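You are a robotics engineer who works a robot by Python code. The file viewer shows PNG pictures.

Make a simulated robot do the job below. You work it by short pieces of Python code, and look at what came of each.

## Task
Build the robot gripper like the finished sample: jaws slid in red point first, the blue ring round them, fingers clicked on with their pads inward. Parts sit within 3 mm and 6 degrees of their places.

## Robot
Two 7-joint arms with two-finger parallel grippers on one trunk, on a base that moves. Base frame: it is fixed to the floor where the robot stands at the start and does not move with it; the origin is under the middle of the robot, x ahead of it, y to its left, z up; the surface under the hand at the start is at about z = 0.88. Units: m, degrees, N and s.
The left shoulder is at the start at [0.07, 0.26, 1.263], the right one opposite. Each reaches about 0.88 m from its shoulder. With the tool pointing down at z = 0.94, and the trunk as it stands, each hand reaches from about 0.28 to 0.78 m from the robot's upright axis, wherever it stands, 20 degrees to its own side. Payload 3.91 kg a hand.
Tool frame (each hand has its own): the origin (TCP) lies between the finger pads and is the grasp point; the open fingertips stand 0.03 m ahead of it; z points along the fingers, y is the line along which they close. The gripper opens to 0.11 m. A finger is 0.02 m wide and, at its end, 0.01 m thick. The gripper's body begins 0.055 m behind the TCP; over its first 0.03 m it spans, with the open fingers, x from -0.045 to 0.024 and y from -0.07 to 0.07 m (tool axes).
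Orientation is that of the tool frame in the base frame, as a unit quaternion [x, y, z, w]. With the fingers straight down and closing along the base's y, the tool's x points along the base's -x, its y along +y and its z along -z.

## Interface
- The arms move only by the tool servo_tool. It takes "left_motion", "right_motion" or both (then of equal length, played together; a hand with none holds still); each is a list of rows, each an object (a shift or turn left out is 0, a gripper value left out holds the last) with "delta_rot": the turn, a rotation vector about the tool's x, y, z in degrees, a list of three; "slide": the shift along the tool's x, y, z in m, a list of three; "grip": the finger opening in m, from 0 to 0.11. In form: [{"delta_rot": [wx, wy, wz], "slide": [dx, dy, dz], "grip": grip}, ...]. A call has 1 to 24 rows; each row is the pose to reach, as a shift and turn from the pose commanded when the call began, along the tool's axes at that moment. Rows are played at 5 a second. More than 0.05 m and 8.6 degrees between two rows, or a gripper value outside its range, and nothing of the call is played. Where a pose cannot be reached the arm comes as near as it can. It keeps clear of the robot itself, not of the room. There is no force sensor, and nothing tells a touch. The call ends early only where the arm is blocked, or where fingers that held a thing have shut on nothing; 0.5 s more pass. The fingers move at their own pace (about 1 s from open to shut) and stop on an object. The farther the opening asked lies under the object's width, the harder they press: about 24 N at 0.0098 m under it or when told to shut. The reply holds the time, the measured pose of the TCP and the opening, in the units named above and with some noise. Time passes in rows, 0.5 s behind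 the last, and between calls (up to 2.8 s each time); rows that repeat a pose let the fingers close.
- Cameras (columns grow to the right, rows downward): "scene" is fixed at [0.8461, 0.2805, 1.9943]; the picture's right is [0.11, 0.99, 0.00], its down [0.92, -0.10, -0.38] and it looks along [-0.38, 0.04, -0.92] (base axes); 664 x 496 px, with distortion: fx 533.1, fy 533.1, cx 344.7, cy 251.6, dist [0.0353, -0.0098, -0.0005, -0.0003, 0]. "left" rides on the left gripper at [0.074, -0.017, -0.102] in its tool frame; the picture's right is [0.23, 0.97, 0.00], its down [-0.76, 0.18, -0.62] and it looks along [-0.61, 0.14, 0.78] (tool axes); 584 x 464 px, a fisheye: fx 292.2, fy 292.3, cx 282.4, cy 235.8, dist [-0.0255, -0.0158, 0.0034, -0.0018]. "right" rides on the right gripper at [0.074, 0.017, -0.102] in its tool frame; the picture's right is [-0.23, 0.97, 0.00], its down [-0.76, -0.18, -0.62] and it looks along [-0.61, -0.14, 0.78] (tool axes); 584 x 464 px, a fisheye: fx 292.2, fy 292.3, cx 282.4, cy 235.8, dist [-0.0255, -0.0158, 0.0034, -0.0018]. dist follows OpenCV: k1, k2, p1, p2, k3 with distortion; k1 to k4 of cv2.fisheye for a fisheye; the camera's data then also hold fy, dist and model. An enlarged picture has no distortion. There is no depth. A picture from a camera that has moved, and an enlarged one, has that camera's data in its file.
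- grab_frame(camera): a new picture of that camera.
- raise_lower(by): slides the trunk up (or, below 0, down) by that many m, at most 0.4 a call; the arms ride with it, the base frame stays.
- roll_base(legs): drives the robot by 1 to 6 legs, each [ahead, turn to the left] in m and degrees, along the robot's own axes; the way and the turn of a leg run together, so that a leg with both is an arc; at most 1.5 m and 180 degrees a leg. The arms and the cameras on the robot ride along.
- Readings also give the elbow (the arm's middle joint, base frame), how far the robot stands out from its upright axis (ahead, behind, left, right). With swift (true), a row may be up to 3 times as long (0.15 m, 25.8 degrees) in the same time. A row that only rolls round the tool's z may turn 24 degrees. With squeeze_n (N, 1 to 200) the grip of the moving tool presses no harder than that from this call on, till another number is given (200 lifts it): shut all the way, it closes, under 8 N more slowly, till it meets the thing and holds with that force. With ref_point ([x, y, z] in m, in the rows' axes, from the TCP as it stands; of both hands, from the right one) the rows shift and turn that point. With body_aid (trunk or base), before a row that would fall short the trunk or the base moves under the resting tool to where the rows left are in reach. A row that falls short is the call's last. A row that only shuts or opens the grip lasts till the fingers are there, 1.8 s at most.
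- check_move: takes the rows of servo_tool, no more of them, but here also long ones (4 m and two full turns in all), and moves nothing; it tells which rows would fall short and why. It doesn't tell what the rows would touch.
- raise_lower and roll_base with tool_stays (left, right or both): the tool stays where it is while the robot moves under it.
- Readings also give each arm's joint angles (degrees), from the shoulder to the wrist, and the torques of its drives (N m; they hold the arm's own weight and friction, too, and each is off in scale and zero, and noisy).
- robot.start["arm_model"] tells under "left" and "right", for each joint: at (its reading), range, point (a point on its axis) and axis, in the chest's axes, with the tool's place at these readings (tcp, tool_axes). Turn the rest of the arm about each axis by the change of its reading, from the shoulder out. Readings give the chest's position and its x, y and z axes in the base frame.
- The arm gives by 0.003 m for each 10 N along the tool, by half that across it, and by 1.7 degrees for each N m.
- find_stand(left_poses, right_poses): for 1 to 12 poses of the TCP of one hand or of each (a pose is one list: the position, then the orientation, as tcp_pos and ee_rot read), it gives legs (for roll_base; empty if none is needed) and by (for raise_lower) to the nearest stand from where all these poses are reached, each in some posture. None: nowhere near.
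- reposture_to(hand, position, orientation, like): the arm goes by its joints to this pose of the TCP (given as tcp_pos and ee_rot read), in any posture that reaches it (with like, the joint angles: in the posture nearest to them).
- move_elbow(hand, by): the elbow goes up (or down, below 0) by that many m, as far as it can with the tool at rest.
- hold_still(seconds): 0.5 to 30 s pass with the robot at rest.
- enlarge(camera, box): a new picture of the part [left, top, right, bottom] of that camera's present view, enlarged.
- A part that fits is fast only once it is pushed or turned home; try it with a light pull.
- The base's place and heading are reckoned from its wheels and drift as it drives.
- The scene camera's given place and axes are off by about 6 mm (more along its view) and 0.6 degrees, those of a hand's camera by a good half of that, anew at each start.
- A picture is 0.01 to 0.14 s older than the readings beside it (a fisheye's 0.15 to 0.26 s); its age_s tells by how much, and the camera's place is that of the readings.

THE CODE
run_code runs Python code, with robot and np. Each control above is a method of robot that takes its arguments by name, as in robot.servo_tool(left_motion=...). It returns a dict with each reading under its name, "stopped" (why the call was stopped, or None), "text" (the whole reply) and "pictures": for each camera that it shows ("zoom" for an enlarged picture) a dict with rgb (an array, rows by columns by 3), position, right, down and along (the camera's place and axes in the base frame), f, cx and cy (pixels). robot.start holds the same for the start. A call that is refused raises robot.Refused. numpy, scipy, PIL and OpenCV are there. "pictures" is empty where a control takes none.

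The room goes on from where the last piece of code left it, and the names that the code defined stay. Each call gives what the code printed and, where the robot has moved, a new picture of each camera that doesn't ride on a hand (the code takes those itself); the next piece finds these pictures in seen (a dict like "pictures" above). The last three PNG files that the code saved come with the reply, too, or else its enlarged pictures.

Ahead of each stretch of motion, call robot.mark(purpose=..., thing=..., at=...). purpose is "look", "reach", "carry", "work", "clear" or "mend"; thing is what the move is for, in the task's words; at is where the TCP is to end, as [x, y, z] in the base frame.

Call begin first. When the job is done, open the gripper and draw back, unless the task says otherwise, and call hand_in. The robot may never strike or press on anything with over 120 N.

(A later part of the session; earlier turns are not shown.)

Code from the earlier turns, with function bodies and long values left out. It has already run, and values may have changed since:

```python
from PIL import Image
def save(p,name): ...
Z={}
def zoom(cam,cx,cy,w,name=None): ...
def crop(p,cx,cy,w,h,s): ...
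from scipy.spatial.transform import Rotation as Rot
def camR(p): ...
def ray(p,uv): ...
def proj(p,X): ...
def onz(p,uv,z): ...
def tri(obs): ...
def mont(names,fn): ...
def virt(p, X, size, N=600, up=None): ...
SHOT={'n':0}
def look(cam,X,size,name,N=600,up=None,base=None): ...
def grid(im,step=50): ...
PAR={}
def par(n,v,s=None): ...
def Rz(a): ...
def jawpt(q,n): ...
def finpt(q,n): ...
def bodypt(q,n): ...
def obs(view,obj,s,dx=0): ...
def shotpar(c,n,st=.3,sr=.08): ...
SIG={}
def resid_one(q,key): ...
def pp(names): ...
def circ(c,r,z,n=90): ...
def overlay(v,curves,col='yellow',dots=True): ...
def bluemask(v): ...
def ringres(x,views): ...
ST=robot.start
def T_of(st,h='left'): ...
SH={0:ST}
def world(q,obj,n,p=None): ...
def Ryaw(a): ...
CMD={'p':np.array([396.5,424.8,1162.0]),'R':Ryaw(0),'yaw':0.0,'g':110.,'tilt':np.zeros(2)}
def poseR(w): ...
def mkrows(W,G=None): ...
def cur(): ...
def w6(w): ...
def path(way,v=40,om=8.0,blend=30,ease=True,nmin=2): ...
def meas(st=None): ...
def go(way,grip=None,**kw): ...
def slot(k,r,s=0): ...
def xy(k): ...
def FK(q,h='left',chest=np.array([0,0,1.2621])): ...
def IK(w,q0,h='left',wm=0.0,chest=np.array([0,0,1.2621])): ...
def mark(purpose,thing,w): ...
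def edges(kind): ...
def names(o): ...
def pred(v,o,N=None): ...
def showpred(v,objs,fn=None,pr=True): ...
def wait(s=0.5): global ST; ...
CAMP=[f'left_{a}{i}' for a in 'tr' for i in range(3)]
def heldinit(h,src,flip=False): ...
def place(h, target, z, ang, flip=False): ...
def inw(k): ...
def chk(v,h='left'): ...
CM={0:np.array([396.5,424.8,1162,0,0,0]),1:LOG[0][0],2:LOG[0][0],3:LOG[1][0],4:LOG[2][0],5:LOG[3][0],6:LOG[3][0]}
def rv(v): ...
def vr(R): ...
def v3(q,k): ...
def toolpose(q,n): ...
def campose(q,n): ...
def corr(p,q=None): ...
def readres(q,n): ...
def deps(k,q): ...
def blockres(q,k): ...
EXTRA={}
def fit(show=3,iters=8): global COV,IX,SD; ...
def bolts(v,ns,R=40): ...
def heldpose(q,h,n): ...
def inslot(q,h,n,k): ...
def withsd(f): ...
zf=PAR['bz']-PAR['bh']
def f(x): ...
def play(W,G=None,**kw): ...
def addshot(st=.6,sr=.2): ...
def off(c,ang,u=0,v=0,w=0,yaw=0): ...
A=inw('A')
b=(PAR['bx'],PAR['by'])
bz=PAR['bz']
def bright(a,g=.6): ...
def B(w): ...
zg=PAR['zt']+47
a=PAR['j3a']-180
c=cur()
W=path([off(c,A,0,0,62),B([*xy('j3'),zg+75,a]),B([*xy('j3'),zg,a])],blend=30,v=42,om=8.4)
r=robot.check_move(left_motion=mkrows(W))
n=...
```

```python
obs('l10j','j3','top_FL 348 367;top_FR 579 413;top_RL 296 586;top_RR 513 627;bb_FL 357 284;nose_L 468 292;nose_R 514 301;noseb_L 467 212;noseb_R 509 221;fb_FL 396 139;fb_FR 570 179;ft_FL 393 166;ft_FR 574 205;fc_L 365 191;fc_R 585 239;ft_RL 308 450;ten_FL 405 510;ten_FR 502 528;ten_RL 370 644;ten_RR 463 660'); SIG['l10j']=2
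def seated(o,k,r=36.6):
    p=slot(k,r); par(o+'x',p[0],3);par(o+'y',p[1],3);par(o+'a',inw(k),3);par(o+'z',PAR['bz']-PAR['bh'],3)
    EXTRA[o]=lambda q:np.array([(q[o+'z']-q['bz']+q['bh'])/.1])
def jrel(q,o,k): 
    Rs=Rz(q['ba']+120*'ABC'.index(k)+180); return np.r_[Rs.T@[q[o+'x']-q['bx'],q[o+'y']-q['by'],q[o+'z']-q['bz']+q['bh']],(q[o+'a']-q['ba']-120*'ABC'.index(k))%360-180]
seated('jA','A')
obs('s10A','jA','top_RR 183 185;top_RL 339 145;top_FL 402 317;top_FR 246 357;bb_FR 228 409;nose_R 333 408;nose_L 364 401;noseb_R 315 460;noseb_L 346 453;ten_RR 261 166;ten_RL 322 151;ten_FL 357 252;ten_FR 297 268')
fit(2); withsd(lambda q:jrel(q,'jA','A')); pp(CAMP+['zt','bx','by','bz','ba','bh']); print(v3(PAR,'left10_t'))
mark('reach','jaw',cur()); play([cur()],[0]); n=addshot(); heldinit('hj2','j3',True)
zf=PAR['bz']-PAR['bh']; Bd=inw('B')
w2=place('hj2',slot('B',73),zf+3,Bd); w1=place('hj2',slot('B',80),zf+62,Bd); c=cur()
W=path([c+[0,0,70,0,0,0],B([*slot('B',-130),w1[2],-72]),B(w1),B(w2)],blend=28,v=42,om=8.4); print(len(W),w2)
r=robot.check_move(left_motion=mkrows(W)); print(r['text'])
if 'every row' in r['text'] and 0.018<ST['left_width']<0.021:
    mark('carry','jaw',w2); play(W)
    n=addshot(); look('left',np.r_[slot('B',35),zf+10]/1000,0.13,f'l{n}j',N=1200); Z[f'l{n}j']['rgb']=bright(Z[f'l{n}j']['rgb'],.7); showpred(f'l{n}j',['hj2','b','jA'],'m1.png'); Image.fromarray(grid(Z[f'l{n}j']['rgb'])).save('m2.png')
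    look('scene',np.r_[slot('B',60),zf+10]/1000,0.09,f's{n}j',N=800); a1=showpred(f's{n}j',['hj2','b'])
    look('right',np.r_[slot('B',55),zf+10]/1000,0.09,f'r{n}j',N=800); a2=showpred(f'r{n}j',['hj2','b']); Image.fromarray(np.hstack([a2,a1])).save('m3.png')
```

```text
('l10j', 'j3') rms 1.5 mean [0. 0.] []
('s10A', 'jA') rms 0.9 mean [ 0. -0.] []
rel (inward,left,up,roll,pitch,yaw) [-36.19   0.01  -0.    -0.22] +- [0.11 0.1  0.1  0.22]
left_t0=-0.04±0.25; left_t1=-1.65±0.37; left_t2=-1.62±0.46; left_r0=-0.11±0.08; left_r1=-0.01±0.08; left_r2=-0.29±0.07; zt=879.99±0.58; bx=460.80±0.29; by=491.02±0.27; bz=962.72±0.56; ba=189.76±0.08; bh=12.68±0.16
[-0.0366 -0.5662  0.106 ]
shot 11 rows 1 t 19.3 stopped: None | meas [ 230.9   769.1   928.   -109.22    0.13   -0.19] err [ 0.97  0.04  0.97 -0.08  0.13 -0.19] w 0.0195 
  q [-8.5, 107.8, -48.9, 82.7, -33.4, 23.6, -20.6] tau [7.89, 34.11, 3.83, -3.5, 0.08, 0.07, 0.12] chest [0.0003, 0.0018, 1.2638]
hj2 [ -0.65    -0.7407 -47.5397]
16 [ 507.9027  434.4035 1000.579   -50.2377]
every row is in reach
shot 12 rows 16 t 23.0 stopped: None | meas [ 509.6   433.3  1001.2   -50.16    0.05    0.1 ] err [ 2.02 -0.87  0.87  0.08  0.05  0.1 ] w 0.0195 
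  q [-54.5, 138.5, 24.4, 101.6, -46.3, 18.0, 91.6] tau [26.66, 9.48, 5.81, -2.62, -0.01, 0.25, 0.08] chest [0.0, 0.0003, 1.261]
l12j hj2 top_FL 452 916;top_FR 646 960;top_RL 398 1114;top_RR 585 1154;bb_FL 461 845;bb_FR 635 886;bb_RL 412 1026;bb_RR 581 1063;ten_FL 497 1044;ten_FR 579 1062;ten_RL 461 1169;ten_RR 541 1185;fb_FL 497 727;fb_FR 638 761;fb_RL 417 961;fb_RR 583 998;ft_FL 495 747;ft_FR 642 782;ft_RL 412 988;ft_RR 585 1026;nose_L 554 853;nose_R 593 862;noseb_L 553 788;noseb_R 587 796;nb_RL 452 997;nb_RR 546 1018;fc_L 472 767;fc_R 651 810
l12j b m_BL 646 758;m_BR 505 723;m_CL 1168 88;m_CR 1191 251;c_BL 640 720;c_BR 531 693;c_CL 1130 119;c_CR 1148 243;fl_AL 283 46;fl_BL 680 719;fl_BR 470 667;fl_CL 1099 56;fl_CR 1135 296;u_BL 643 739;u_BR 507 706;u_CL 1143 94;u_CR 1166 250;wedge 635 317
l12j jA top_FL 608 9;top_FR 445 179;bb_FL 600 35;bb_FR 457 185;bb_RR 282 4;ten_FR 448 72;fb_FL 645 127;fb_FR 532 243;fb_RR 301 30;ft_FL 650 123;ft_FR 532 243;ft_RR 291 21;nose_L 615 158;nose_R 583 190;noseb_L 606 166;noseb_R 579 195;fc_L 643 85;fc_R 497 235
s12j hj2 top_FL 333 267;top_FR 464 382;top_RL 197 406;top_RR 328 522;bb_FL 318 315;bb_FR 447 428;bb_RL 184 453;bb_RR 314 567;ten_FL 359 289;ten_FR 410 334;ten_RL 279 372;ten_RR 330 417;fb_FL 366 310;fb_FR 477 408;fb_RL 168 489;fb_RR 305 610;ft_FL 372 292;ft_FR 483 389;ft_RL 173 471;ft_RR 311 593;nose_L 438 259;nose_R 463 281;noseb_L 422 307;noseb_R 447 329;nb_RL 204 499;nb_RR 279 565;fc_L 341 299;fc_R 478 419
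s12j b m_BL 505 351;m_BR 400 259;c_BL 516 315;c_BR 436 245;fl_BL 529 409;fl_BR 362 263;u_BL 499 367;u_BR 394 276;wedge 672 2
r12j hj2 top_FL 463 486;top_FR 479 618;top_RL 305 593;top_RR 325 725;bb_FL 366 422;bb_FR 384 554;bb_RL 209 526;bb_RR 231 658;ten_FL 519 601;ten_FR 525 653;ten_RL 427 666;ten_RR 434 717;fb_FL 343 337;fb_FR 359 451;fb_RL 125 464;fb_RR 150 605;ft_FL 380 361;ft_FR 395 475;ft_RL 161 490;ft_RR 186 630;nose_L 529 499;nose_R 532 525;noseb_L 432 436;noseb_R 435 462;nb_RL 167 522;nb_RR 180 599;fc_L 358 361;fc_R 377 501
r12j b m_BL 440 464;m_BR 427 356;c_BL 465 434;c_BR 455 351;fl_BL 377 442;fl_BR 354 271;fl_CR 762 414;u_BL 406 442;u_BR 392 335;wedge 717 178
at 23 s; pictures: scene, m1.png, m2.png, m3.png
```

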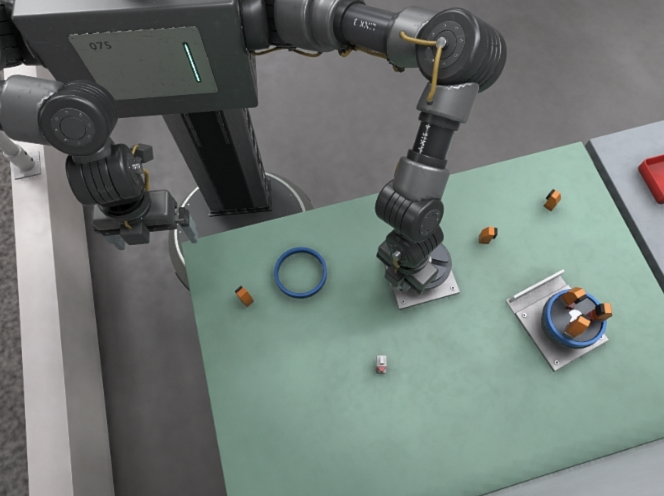

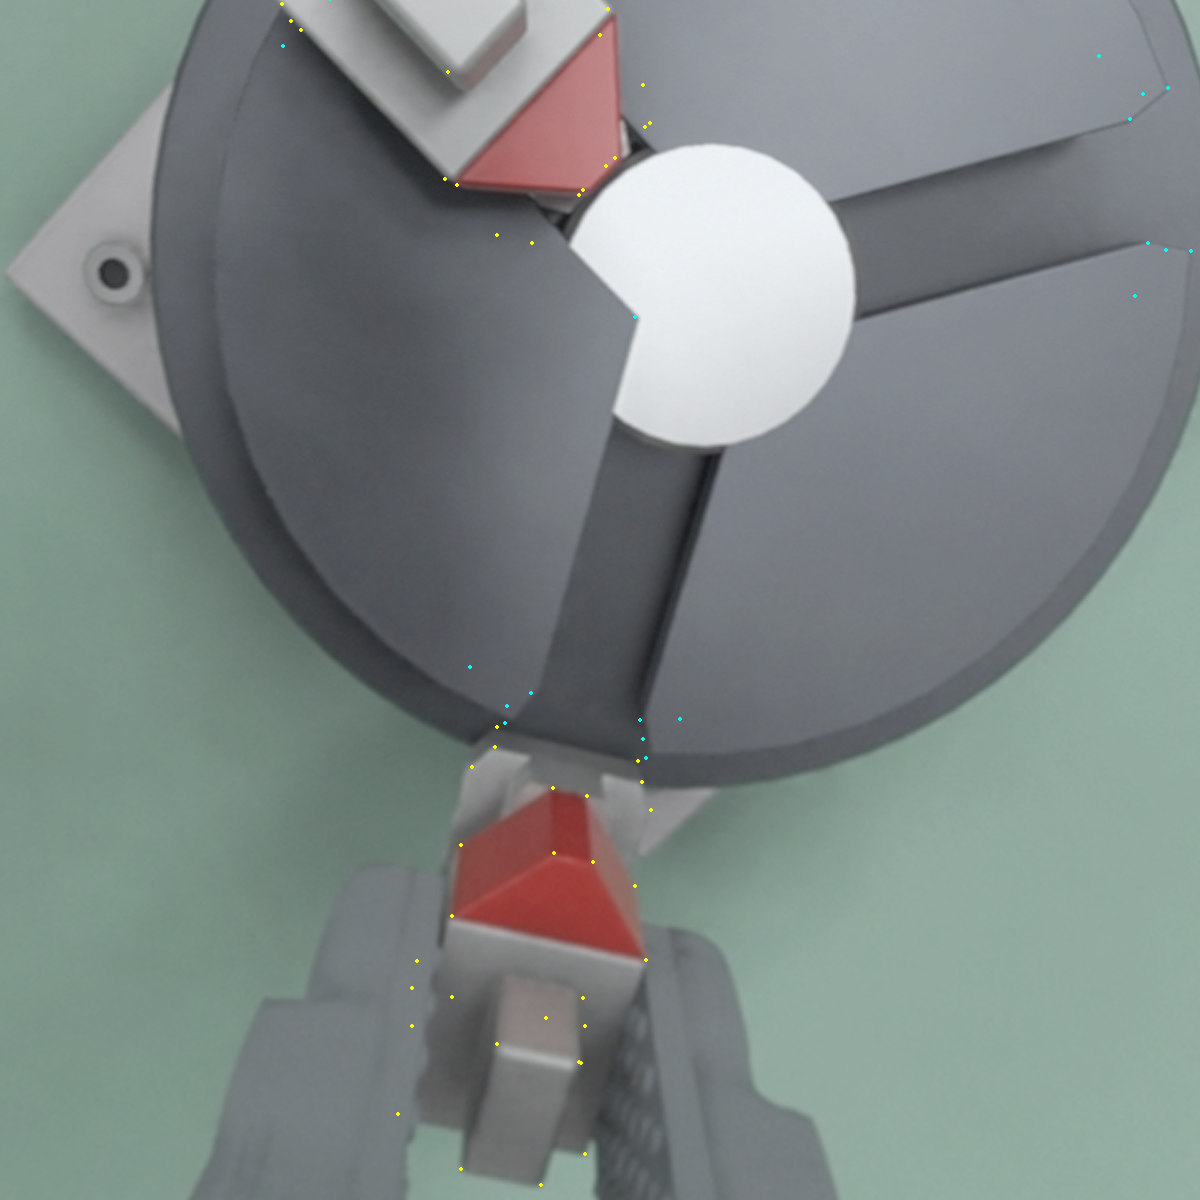

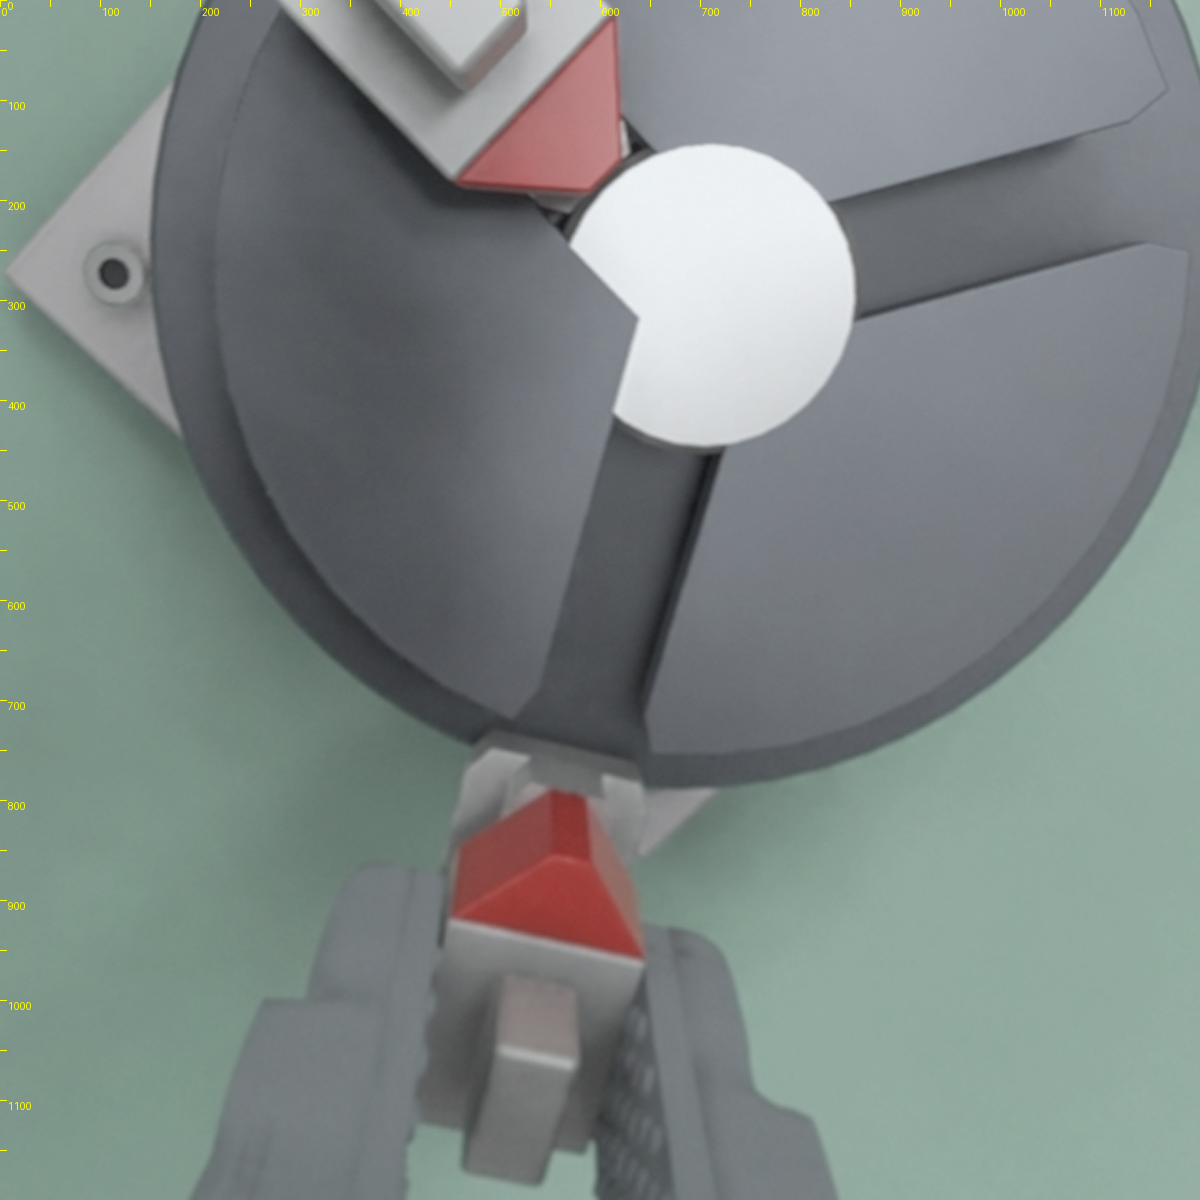

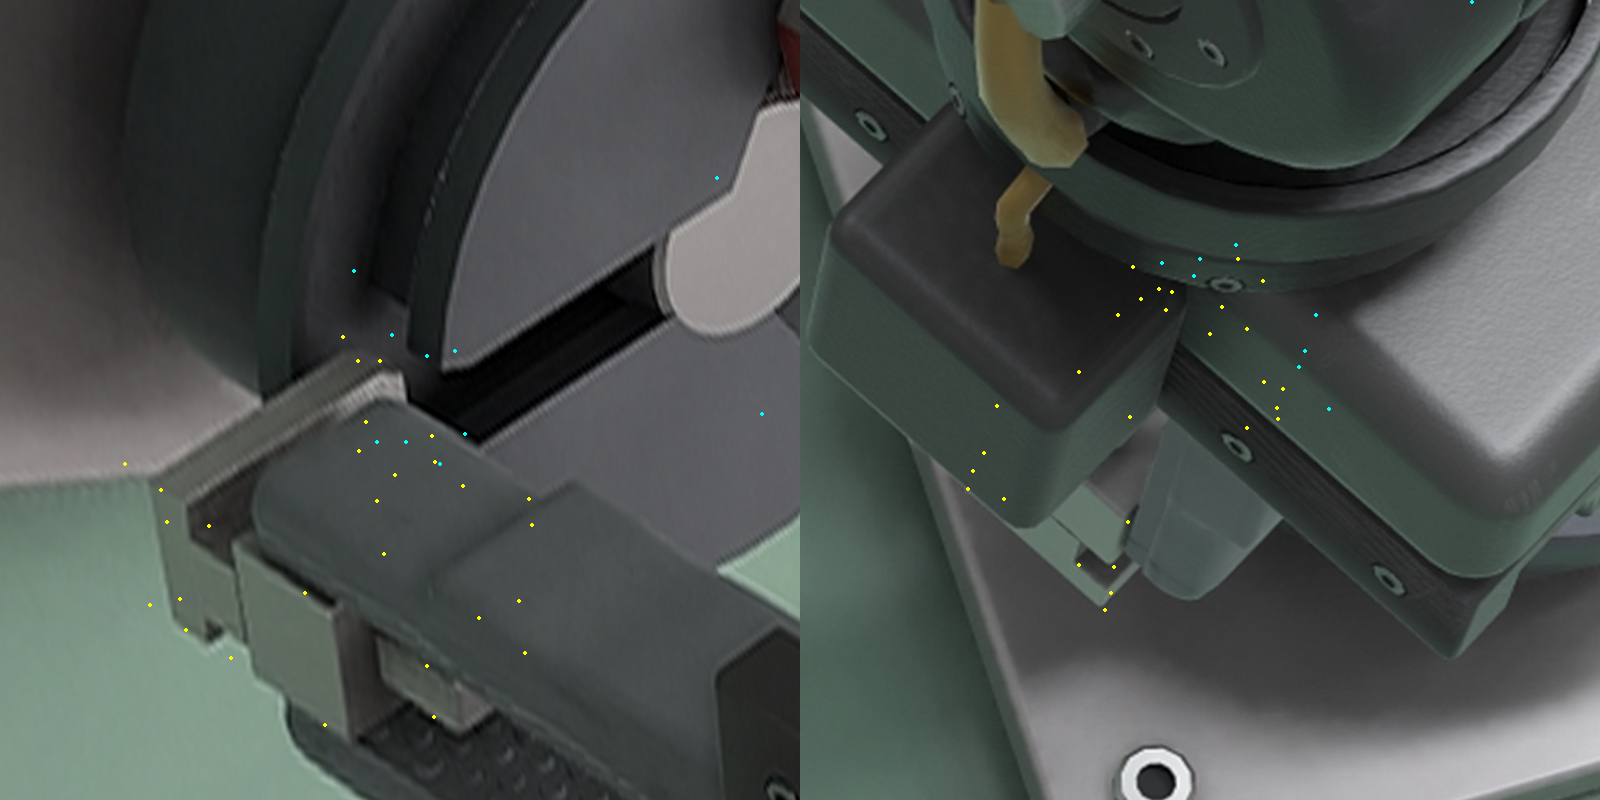

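```python
shotpar('right',12,.8,.2)
obs('l12j','hj2','top_FL 450 919;top_FR 645 961;nose_L 552 855;nose_R 591 863;noseb_L 552 789;noseb_R 586 796;ft_FL 492 749;ft_FR 640 783;fb_FL 495 729;fb_FR 636 762;ten_FL 496 1047;ten_FR 578 1064;ten_RL 459 1171;ten_RR 539 1187')
obs('l12j','b','m_BL 651 754;m_BR 512 720;c_BL 645 717;c_BR 537 691;m_CL 1168 89;c_CL 1130 121;m_CR 1190 251;c_CR 1148 243;wedge 639 318')
obs('l12j','jA','top_FR 455 181;top_FL 615 14;nose_L 622 161;nose_R 591 192'); bolts('l12j',['p1'],30)
obs('r12j','hj2','fb_RL 150 477;ft_RL 186 502;fb_RR 172 620;ft_RR 207 645;bb_RL 235 540;top_RL 330 606;top_RR 347 740;bb_RR 252 673')
obs('r12j','b','m_BR 441 371;c_BR 469 366;u_BR 407 350;fl_BR 368 286;wedge 732 192')
obs('s12j','hj2','fb_RR 300 607;ft_RR 306 589;bb_RR 309 564;nb_RR 274 561'); bolts('s12j',['p3'],30)
for v in ('l12j','s12j','r12j'): SIG[v]=2
fit(8); rel=withsd(lambda q:inslot(q,'hj2',12,'B')); withsd(lambda q:jrel(q,'jA','A')); pp(CAMP+['zt','bx','by','bz','ba','bh']+['hj2'+a for a in 'xyzapr']); print(v3(PAR,'left12_t'),v3(PAR,'left12_r'),v3(PAR,'cmd_t')); withsd(lambda q:inslot(q,'hj1',7,'A'))
```

```text
l12j p1 pred [105. 275.] found [113.2 273.4] [ 27  28 609]
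s12j p3 pred [355. 782.] found [355.8 781.4] [  37   36 1042]
('l12j', 'hj2') rms 1.0 mean [ 0.3 -0. ] []
('l12j', 'b') rms 1.1 mean [0.2 0.2] []
('l12j', 'jA') rms 1.5 mean [-1.1 -0.5] []
('l12j', 'pt') rms 2.4 mean [-1.7  1.7] []
('r12j', 'hj2') rms 2.1 mean [-1.   0.5] []
('r12j', 'b') rms 1.9 mean [ 1.4 -0.8] []
('s12j', 'hj2') rms 2.7 mean [-0.  -2.7] []
('s12j', 'pt') rms 0.6 mean [-0.5  0.2] []
rel (inward,left,up,roll,pitch,yaw) [-73.7    0.44   4.46   0.19  -0.02  -0.11] +- [0.14 0.1  0.22 0.19 0.25 0.19]
rel (inward,left,up,roll,pitch,yaw) [-36.16   0.05   0.03  -0.26] +- [0.09 0.08 0.1  0.21]
left_t0=-0.18±0.23; left_t1=-1.62±0.35; left_t2=-1.59±0.44; left_r0=-0.10±0.08; left_r1=0.04±0.07; left_r2=-0.30±0.07; zt=879.67±0.55; bx=461.00±0.26; by=491.07±0.24; bz=962.41±0.53; ba=189.84±0.07; bh=12.64±0.15; hj2x=-0.46±0.17; hj2y=-0.22±0.13; hj2z=-47.43±0.52; hj2a=179.90±0.21; hj2p=-0.02±0.25; hj2r=-0.18±0.18
[ 0.3677 -0.3848  1.01  ] [0.004  0.0322 0.0625] [0.4235 0.1737 0.3324]
rel (inward,left,up,roll,pitch,yaw) [-37.16  -0.03  -0.65   0.07   0.28  -0.06] +- [0.13 0.12 0.27 0.16 0.18 0.17]
at 23 s; pictures: none, as the robot has not moved
```

```python
c=cur(); Bd=inw('B')
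W=[off(c,Bd,.3,-.3,-2.4),off(c,Bd,1,-.44,-4.1)]+[off(c,Bd,u,-.44,w) for u,w in ((2.5,-4.1),(5,-4.1),(9,-4.),(14,-3.9),(20,-3.8),(26,-3.8),(31.5,-3.8),(35.5,-3.8),(38,-3.8),(39,-3.8))]
mark('work','jaw',W[-1]); play(W)
n=addshot(1.2,.4); look('left',np.r_[slot('B',15),zf+15]/1000,0.11,f'l{n}j',N=1000); Z[f'l{n}j']['rgb']=bright(Z[f'l{n}j']['rgb'],.7); showpred(f'l{n}j',['hj2','b','jA'],'m1.png')
look('right',np.r_[slot('B',40),zf+10]/1000,0.09,f'r{n}j',N=800); Image.fromarray(bright(Z[f'r{n}j']['rgb'])).save('m2.png')
print(inslot(PAR,'hj2',n,'B'))
```

```text
shot 13 rows 12 t 25.7 stopped: None | meas [484.4  462.7  997.6  -50.31   0.     0.  ] err [ 1.47 -1.7   1.07 -0.07  0.    0.  ] w 0.0195 
  q [-51.8, 133.8, 21.0, 103.9, -46.5, 16.2, 87.8] tau [25.35, 9.75, 4.57, -3.2, -0.43, -0.09, 0.03] chest [0.0002, -0.0002, 1.261]
l13j hj2 top_FL 389 628;top_FR 572 668;top_RL 342 808;top_RR 516 842;bb_FL 396 562;bb_FR 562 599;bb_RL 353 729;bb_RR 511 761;ten_FL 433 745;ten_FR 510 761;ten_RL 402 856;ten_RR 475 871;fb_FL 428 450;fb_FR 564 481;fb_RL 356 669;fb_RR 513 702;ft_FL 427 468;ft_FR 567 501;ft_RL 352 694;ft_RR 514 728;nose_L 485 569;nose_R 521 577;noseb_L 483 507;noseb_R 516 515;nb_RL 390 702;nb_RR 478 720;fc_L 404 488;fc_R 576 528
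l13j b m_AL 130 109;m_BL 494 767;m_BR 367 741;m_CL 975 185;m_CR 994 330;c_AL 174 125;c_AR 254 32;c_BL 488 737;c_BR 389 716;c_CL 938 213;c_CR 954 324;fl_AL 137 136;fl_BL 530 713;fl_BR 339 673;fl_CL 919 126;fl_CR 951 342;u_AL 143 103;u_BL 494 742;u_BR 370 716;u_CL 956 176;u_CR 975 316;wedge 472 399
l13j jA top_FL 426 180;top_FR 281 333;top_RR 86 158;bb_FL 431 155;bb_FR 301 292;bb_RR 128 134;ten_FL 331 222;ten_FR 269 288;ten_RL 202 101;ten_RR 141 172;fb_FL 484 202;fb_FR 381 308;fb_RR 154 122;ft_FL 484 212;ft_FR 377 322;ft_RR 141 129;nose_L 437 310;nose_R 409 339;noseb_L 440 272;noseb_R 415 297;nb_RL 242 12;nb_RR 170 95;fc_L 477 179;fc_R 345 316
[-35.5011   0.293   -0.0381   0.1743   0.0487  -0.2521]
at 26 s; pictures: scene, m1.png, m2.png
```

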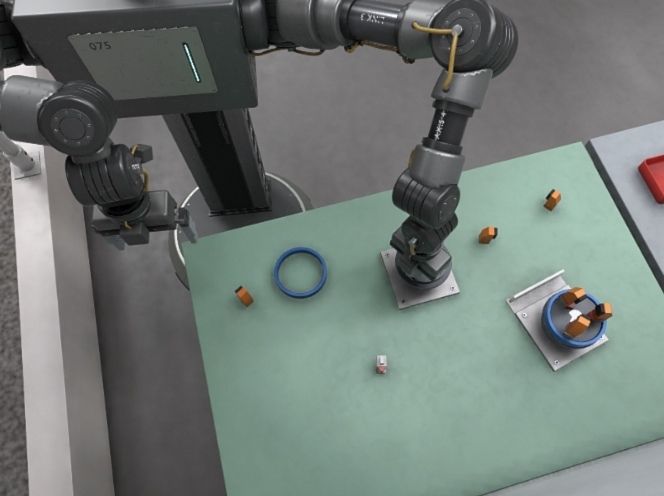

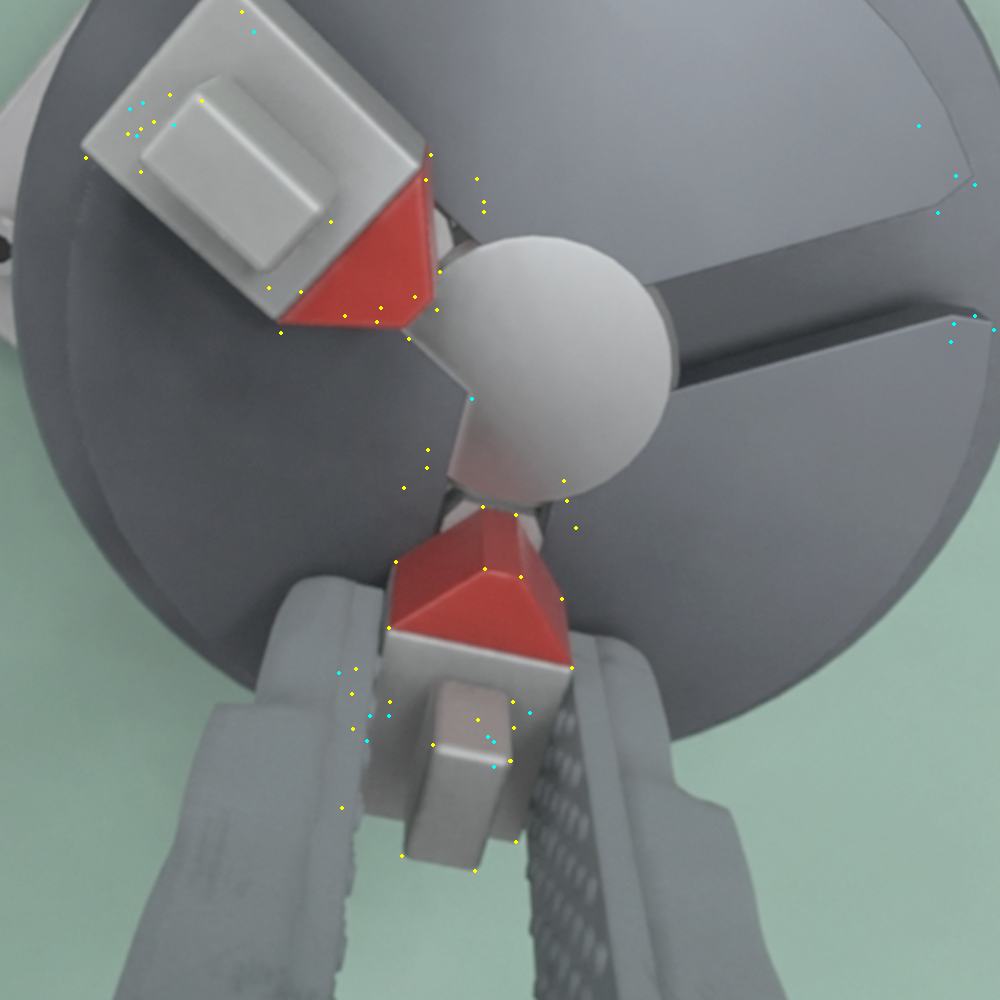

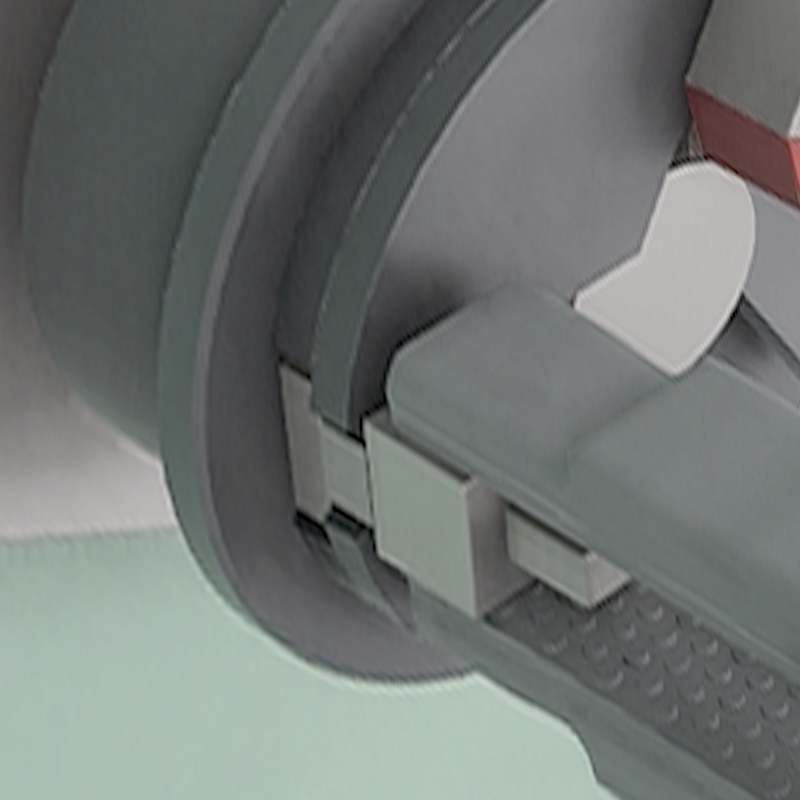

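```python
obs('l13j','jA','top_RR 82 146;top_FR 277 321;top_FL 421 169;nose_L 433 300;nose_R 404 329;ten_RR 137 158;ten_RL 198 89;ten_FL 326 209;ten_FR 263 275')
obs('l13j','b','m_CL 973 176;c_CL 936 204;m_CR 993 321;c_CR 953 315;wedge 470 391'); SIG['l13j']=2
fit(2); withsd(lambda q:inslot(q,'hj2',13,'B'))
c=cur(); q0,_=IK(c+[0,0,100,0,0,0],np.array(ST['left_joint angles']))
for zt_ in (1030,1080):
    q1,e=IK(np.r_[xy('j2'),zt_,PAR['j2a']],np.array([105,27,-129,58,-69,28,115.]),wm=3); print(q0.round(),q1.round(),e)
    for t in np.linspace(0,1,9):
        p,R,J=FK(q0+(q1-q0)*t); print(round(t,2),p.round(3),R[:,2].round(2),J[3].round(2))
```

```text
('l13j', 'jA') rms 1.1 mean [0.2 0.1] []
('l13j', 'b') rms 0.6 mean [-0.4 -0.1] []
rel (inward,left,up,roll,pitch,yaw) [-36.33  -0.22   0.1    0.21   0.09  -0.26] +- [0.15 0.16 0.33 0.21 0.27 0.23]
[-39. 134.  24. 104. -58.  25.  85.] [ 106.   26. -129.   57.  -70.   29.  115.] 0.0383625571007756
0.0 [0.483 0.464 1.097] [ 0.  0. -1.] [0.26 0.53 1.45]
0.12 [0.429 0.59  1.102] [ 0.09 -0.06 -0.99] [0.17 0.59 1.43]
0.25 [0.372 0.645 1.044] [ 0.15 -0.19 -0.97] [0.11 0.62 1.36]
0.38 [0.355 0.626 0.955] [ 0.17 -0.37 -0.91] [0.09 0.64 1.27]
0.5 [0.383 0.556 0.879] [ 0.12 -0.53 -0.84] [0.14 0.63 1.2 ]
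0.62 [0.438 0.468 0.845] [ 0.01 -0.61 -0.8 ] [0.22 0.59 1.16]
0.75 [0.504 0.399 0.856] [-0.11 -0.54 -0.83] [0.31 0.54 1.17]
0.88 [0.576 0.369 0.913] [-0.13 -0.33 -0.94] [0.38 0.48 1.24]
1.0 [0.652 0.379 1.03 ] [ 0. -0. -1.] [0.41 0.4  1.34]
[-39. 134.  24. 104. -58.  25.  85.] [ 112.   24. -134.   57.  -71.   35.  115.] 0.047801510457163486
0.0 [0.483 0.464 1.097] [ 0.  0. -1.] [0.26 0.53 1.45]
0.12 [0.426 0.59  1.103] [ 0.09 -0.07 -0.99] [0.17 0.59 1.43]
0.25 [0.369 0.64  1.044] [ 0.15 -0.23 -0.96] [0.1  0.63 1.36]
0.38 [0.356 0.615 0.956] [ 0.17 -0.42 -0.89] [0.09 0.64 1.27]
0.5 [0.389 0.539 0.886] [ 0.11 -0.59 -0.8 ] [0.14 0.63 1.19]
0.62 [0.447 0.45  0.861] [-0.01 -0.65 -0.76] [0.23 0.59 1.16]
0.75 [0.512 0.385 0.881] [-0.14 -0.57 -0.81] [0.32 0.54 1.19]
0.88 [0.583 0.362 0.948] [-0.15 -0.34 -0.93] [0.39 0.47 1.27]
1.0 [0.652 0.379 1.08 ] [ 0. -0. -1.] [0.41 0.4  1.38]
at 26 s; pictures: none, as the robot has not moved
```

```python
c=cur(); up=c+[8,-6,112,0,0,0]
mark('clear','jaw',up); W=[c]+path([up],v=45); play(W,[48]*len(W))
def repost(w,like):
    global ST
    w=w6(w); r=robot.reposture_to(hand='left',position=(w[:3]/1000).tolist(),orientation=Rot.from_matrix(poseR(w)).as_quat().tolist(),like=[float(x) for x in like]); ST=r
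    CMD.update(p=w[:3].copy(),R=poseR(w),yaw=w[3],tilt=w[4:6].copy()); SHOT['n']+=1; SH[SHOT['n']]=r; CM[SHOT['n']]=cur(); print(r['text']); print((meas()-cur()).round(2))
tgt=np.r_[xy('j2'),1100,PAR['j2a']]; q1,e=IK(tgt,q1,wm=3)
mark('reach','jaw',np.r_[xy('j2'),PAR['zt']+47])
try: repost(tgt,q1)
except robot.Refused as ex: print('refused',ex)
```

```text
shot 14 rows 6 t 28.3 stopped: None | meas [ 491.6   458.7  1109.8   -50.31    0.      0.  ] err [ 0.67  0.3   1.27 -0.07  0.    0.  ] w 0.0486 
  q [-37.8, 137.2, 20.8, 103.1, -54.9, 28.6, 86.4] tau [22.87, 12.19, 5.82, -3.42, 0.02, 0.11, -0.01] chest [-0.0004, 0.0001, 1.261]
t: 34.3
left_tcp_pos: [0.6523, 0.3788, 1.0992]
left_ee_rot: [0.052, 0.999, 0.001, 0.002]
left_width: 0.0486
left_joint angles: [112.8, 24.2, -131.1, 55.1, -76.0, 34.4, 111.7]
left_joint torques: [33.74, -5.03, 4.68, -3.6, -0.04, 0.08, 0.12]
left_elbow: [0.407, 0.3947, 1.3822]
right_tcp_pos: [0.4575, 0.0048, 1.1956]
right_ee_rot: [0.001, 1.0, 0.0, -0.001]
right_width: 0.1102
right_joint angles: [127.8, -0.2, -103.7, 96.1, -71.8, 36.1, -172.4]
right_joint torques: [19.98, 4.53, 5.86, -3.81, -0.17, 0.25, -0.01]
right_elbow: [0.3725, -0.2282, 1.4885]
trunk travel left (down, up): [-0.773, 0.167]
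robot x, y, heading: [0.002, 0.0006, -0.1]
stands out: [0.704, 0.284, 0.474, 0.323]
chest position: [-0.0005, 0.0006, 1.2636]
chest axes: [[1.0, 0.0, -0.0002], [0.0, 1.0, 0.0], [0.0002, 0.0, 1.0]]
[ 0.12 -0.1  -0.8   0.21  0.1  -0.23]
at 34 s; pictures: scene
```

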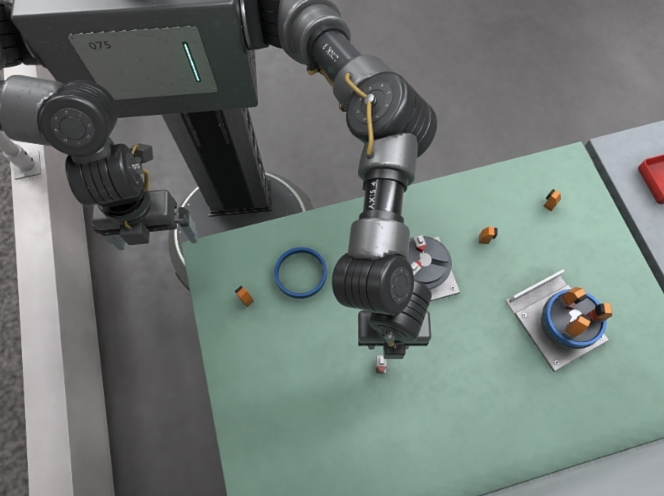

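```python
n=addshot(); look('left',np.r_[slot('A',0),zf+20]/1000,0.14,'l15body',N=1000)
zg=PAR['zt']+47; a=PAR['j2a']
W=path([[*xy('j2'),zg,a]],v=42)
r=robot.check_move(left_motion=mkrows(W+[[*xy('j2'),zg+70,a],[*slot('C',100),zf+60,-110],[*slot('C',73),zf+47,-110],[*slot('C',35),zf+47,-110]])); print(r['text'])
if 'every row' in r['text']:
    mark('reach','jaw',W[-1]); play(W)
    n=addshot(); look('left',np.r_[xy('j2'),903]/1000,0.08,f'l{n}j',N=900); a1=showpred(f'l{n}j',['j2','g'])
    Image.fromarray(bright(np.hstack([grid(Z[f'l{n}j']['rgb']),a1]),.8)).save('m1.png')
```

```text
every row is in reach
shot 16 rows 7 t 36.3 stopped: None | meas [653.1  378.8  926.7   -5.96   0.1   -0.23] err [ 0.92 -0.1  -0.01  0.21  0.1  -0.23] w 0.0486 
  q [94.9, 25.4, -128.1, 53.4, -62.1, 24.2, 116.5] tau [34.98, -1.14, 5.04, -2.89, 0.03, 0.09, 0.12] chest [0.0003, 0.001, 1.2634]
l16j j2 top_FL 524 629;top_FR 312 588;top_RL 594 418;top_RR 365 369;bb_FL 518 531;bb_FR 324 492;bb_RL 582 332;bb_RR 373 286;ten_FL 473 670;ten_FR 383 653;ten_RL 514 539;ten_RR 420 520;fb_FL 482 523;fb_FR 328 492;fb_RL 580 267;fb_RR 372 221;ft_FL 483 556;ft_FR 324 524;ft_RL 584 295;ft_RR 369 248;nose_L 417 688;nose_R 377 680;noseb_L 420 587;noseb_R 383 580;nb_RL 535 284;nb_RR 419 259;fc_L 508 536;fc_R 311 496
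l16j g Nn 195 286;Nf 163 468;Pn 738 402;Pf 674 571
at 36 s; pictures: scene, m1.png
```

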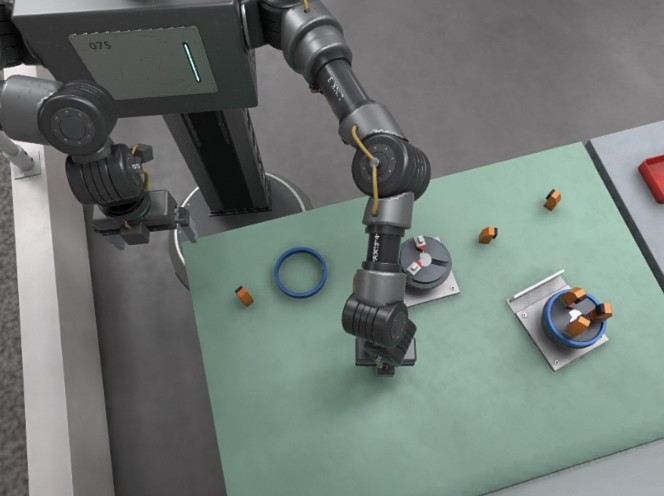

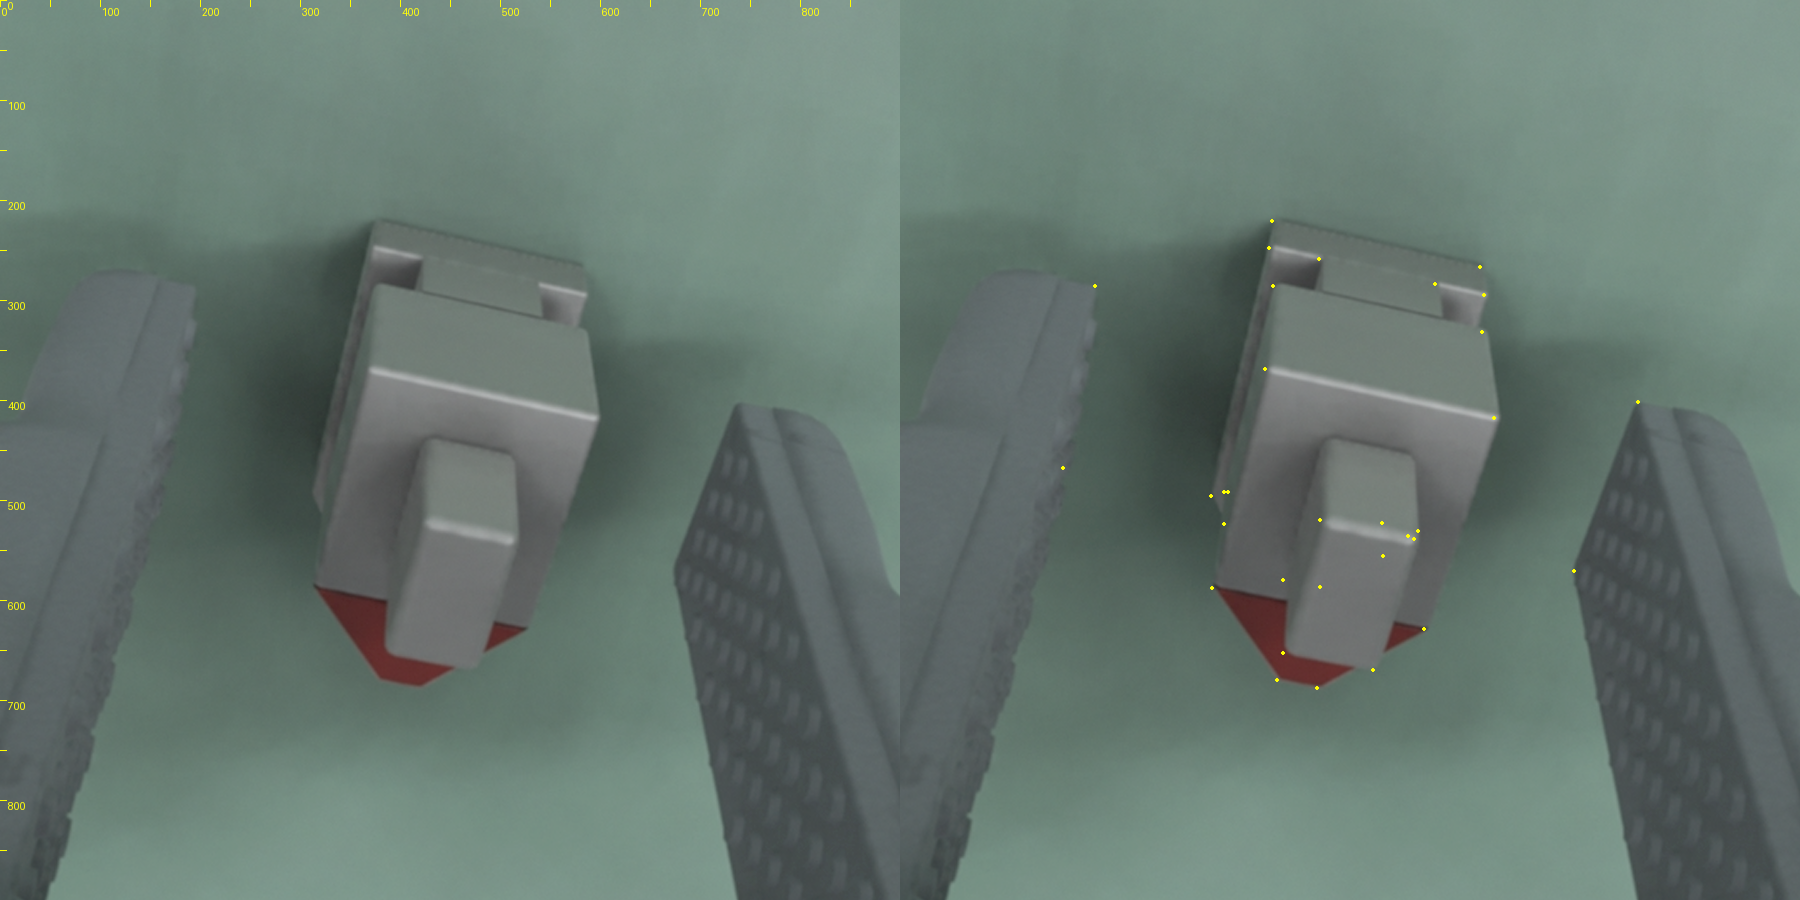

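```python
obs('l16j','j2','top_RR 369 370;top_RL 599 418;top_FL 528 629;top_FR 314 586;bb_RR 376 284;bb_RL 587 330;ft_RR 372 247;ft_RL 588 295;fb_RR 376 219;fb_RL 585 265;nb_RR 423 259;nb_RL 539 284;nose_L 421 686;nose_R 380 679;ten_RR 423 521;ten_RL 518 541;ten_FL 476 671;ten_FR 386 653'); SIG['l16j']=2
fit(1); pp(CAMP+['zt','bx','by','bz','ba','bh'])
play([cur()],[0]); n=addshot(); heldinit('hj3','j2')
zf=PAR['bz']-PAR['bh']; Cd=inw('C')
w2=place('hj3',slot('C',73),zf+3,Cd); w1=place('hj3',slot('C',108),zf+8,Cd); c=cur()
W=path([c+[-3,3,50,0,0,0],[575,560,w1[2],-80],B(w1),B(w2)],blend=30,v=42,om=8.4); print(len(W),w2)
r=robot.check_move(left_motion=mkrows(W)); print(r['text'])
if 'every row' in r['text'] and 0.018<ST['left_width']<0.021:
    mark('carry','jaw',w2); play(W)
    n=addshot(); look('left',np.r_[slot('C',50),zf+10]/1000,0.13,f'l{n}j',N=1200); Z[f'l{n}j']['rgb']=bright(Z[f'l{n}j']['rgb'],.7); showpred(f'l{n}j',['hj3','b','jA'],'m1.png'); Image.fromarray(grid(Z[f'l{n}j']['rgb'])).save('m2.png')
    look('scene',np.r_[slot('C',50),zf+10]/1000,0.09,f's{n}j',N=800); a1=showpred(f's{n}j',['hj3','b']); Image.fromarray(np.hstack([grid(Z[f's{n}j']['rgb']),a1])).save('m3.png')
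```

```text
('l16j', 'j2') rms 1.2 mean [-0.  0.] []
left_t0=-0.10±0.21; left_t1=-1.65±0.35; left_t2=-1.48±0.43; left_r0=-0.12±0.07; left_r1=0.02±0.07; left_r2=-0.33±0.06; zt=879.75±0.54; bx=460.85±0.22; by=491.10±0.21; bz=962.44±0.52; ba=189.85±0.06; bh=12.68±0.14
shot 17 rows 1 t 37.5 stopped: None | meas [653.2  378.9  926.6   -5.96   0.11  -0.12] err [ 1.02 -0.   -0.11  0.21  0.11 -0.12] w 0.0194 
  q [94.9, 25.4, -128.1, 53.3, -62.2, 24.2, 116.5] tau [35.46, -2.22, 4.97, -3.28, 0.06, 0.17, 0.07] chest [0.0005, 0.0011, 1.2634]
hj3 [ -0.6328   0.1006 -47.0472]
16 [ 485.7783  559.0438  999.8097 -110.147 ]
every row is in reach
shot 18 rows 16 t 41.1 stopped: None | meas [ 485.5   559.3  1000.3  -109.79    0.2    -0.28] err [ 0.13  0.32  0.79  0.36  0.2  -0.28] w 0.0194 
  q [114.8, 62.6, -130.0, 86.7, -72.8, 12.0, 2.1] tau [23.13, -10.79, 8.71, -1.8, -0.02, 0.25, 0.12] chest [0.0006, 0.001, 1.2635]
l18j hj3 top_FL 731 680;top_FR 527 641;top_RL 799 476;top_RR 577 430;bb_FL 726 587;bb_FR 538 550;bb_RL 787 392;bb_RR 584 350;ten_FL 682 719;ten_FR 596 702;ten_RL 721 593;ten_RR 630 575;fb_FL 691 579;fb_FR 542 550;fb_RL 785 330;fb_RR 583 287;ft_FL 692 611;ft_FR 539 581;ft_RL 789 357;ft_RR 580 312;nose_L 629 736;nose_R 591 729;noseb_L 632 641;noseb_R 596 634;nb_RL 742 347;nb_RR 629 323;fc_L 716 592;fc_R 526 554
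l18j b m_AL 197 1058;m_AR 143 979;m_BL 837 1096;m_BR 752 1149;m_CL 534 625;m_CR 678 653;c_AL 219 1044;c_AR 178 982;c_BL 806 1088;c_BR 741 1130;c_CL 543 658;c_CR 653 679;fl_AL 240 1007;fl_AR 159 881;fl_BL 849 1002;fl_BR 719 1087;fl_CL 498 560;fl_CR 715 603;u_AL 207 1025;u_AR 155 946;u_BL 833 1062;u_BR 750 1115;u_CL 537 595;u_CR 677 623;wedge 512 985
l18j jA top_FL 284 1041;top_FR 348 1144;top_RL 109 1075;top_RR 181 1173;bb_FL 308 941;bb_FR 367 1042;bb_RL 144 974;bb_RR 210 1072;ten_FL 248 1173;ten_RL 141 1192;fb_FL 394 855;fb_FR 440 943;fb_RL 169 892;fb_RR 235 995;ft_FL 387 889;ft_FR 434 978;ft_RL 157 926;ft_RR 225 1030;nose_L 380 1071;nose_R 392 1091;noseb_L 398 970;noseb_R 409 990;nb_RL 173 951;nb_RR 210 1007;fc_L 359 883;fc_R 418 992
s18j hj3 top_FL 502 412;top_FR 530 253;top_RL 700 457;top_RR 726 298;bb_FL 475 462;bb_FR 503 305;bb_RL 671 506;bb_RR 697 349;ten_FL 571 330;ten_FR 581 268;ten_RL 687 356;ten_RR 698 295;fb_FL 378 478;fb_FR 402 343;fb_RL 645 555;fb_RR 673 388;ft_FL 388 459;ft_FR 412 323;ft_RL 656 536;ft_RR 685 368;nose_L 436 330;nose_R 441 299;noseb_L 410 381;noseb_R 415 351;nb_RL 663 498;nb_RR 678 407;fc_L 411 481;fc_R 441 313
s18j b m_CL 387 308;m_CR 363 436;c_CL 349 315;c_CR 331 413;fl_CL 365 308;fl_CR 327 512;u_CL 378 326;u_CR 354 454
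at 41 s; pictures: scene, m1.png, m2.png, m3.png
```

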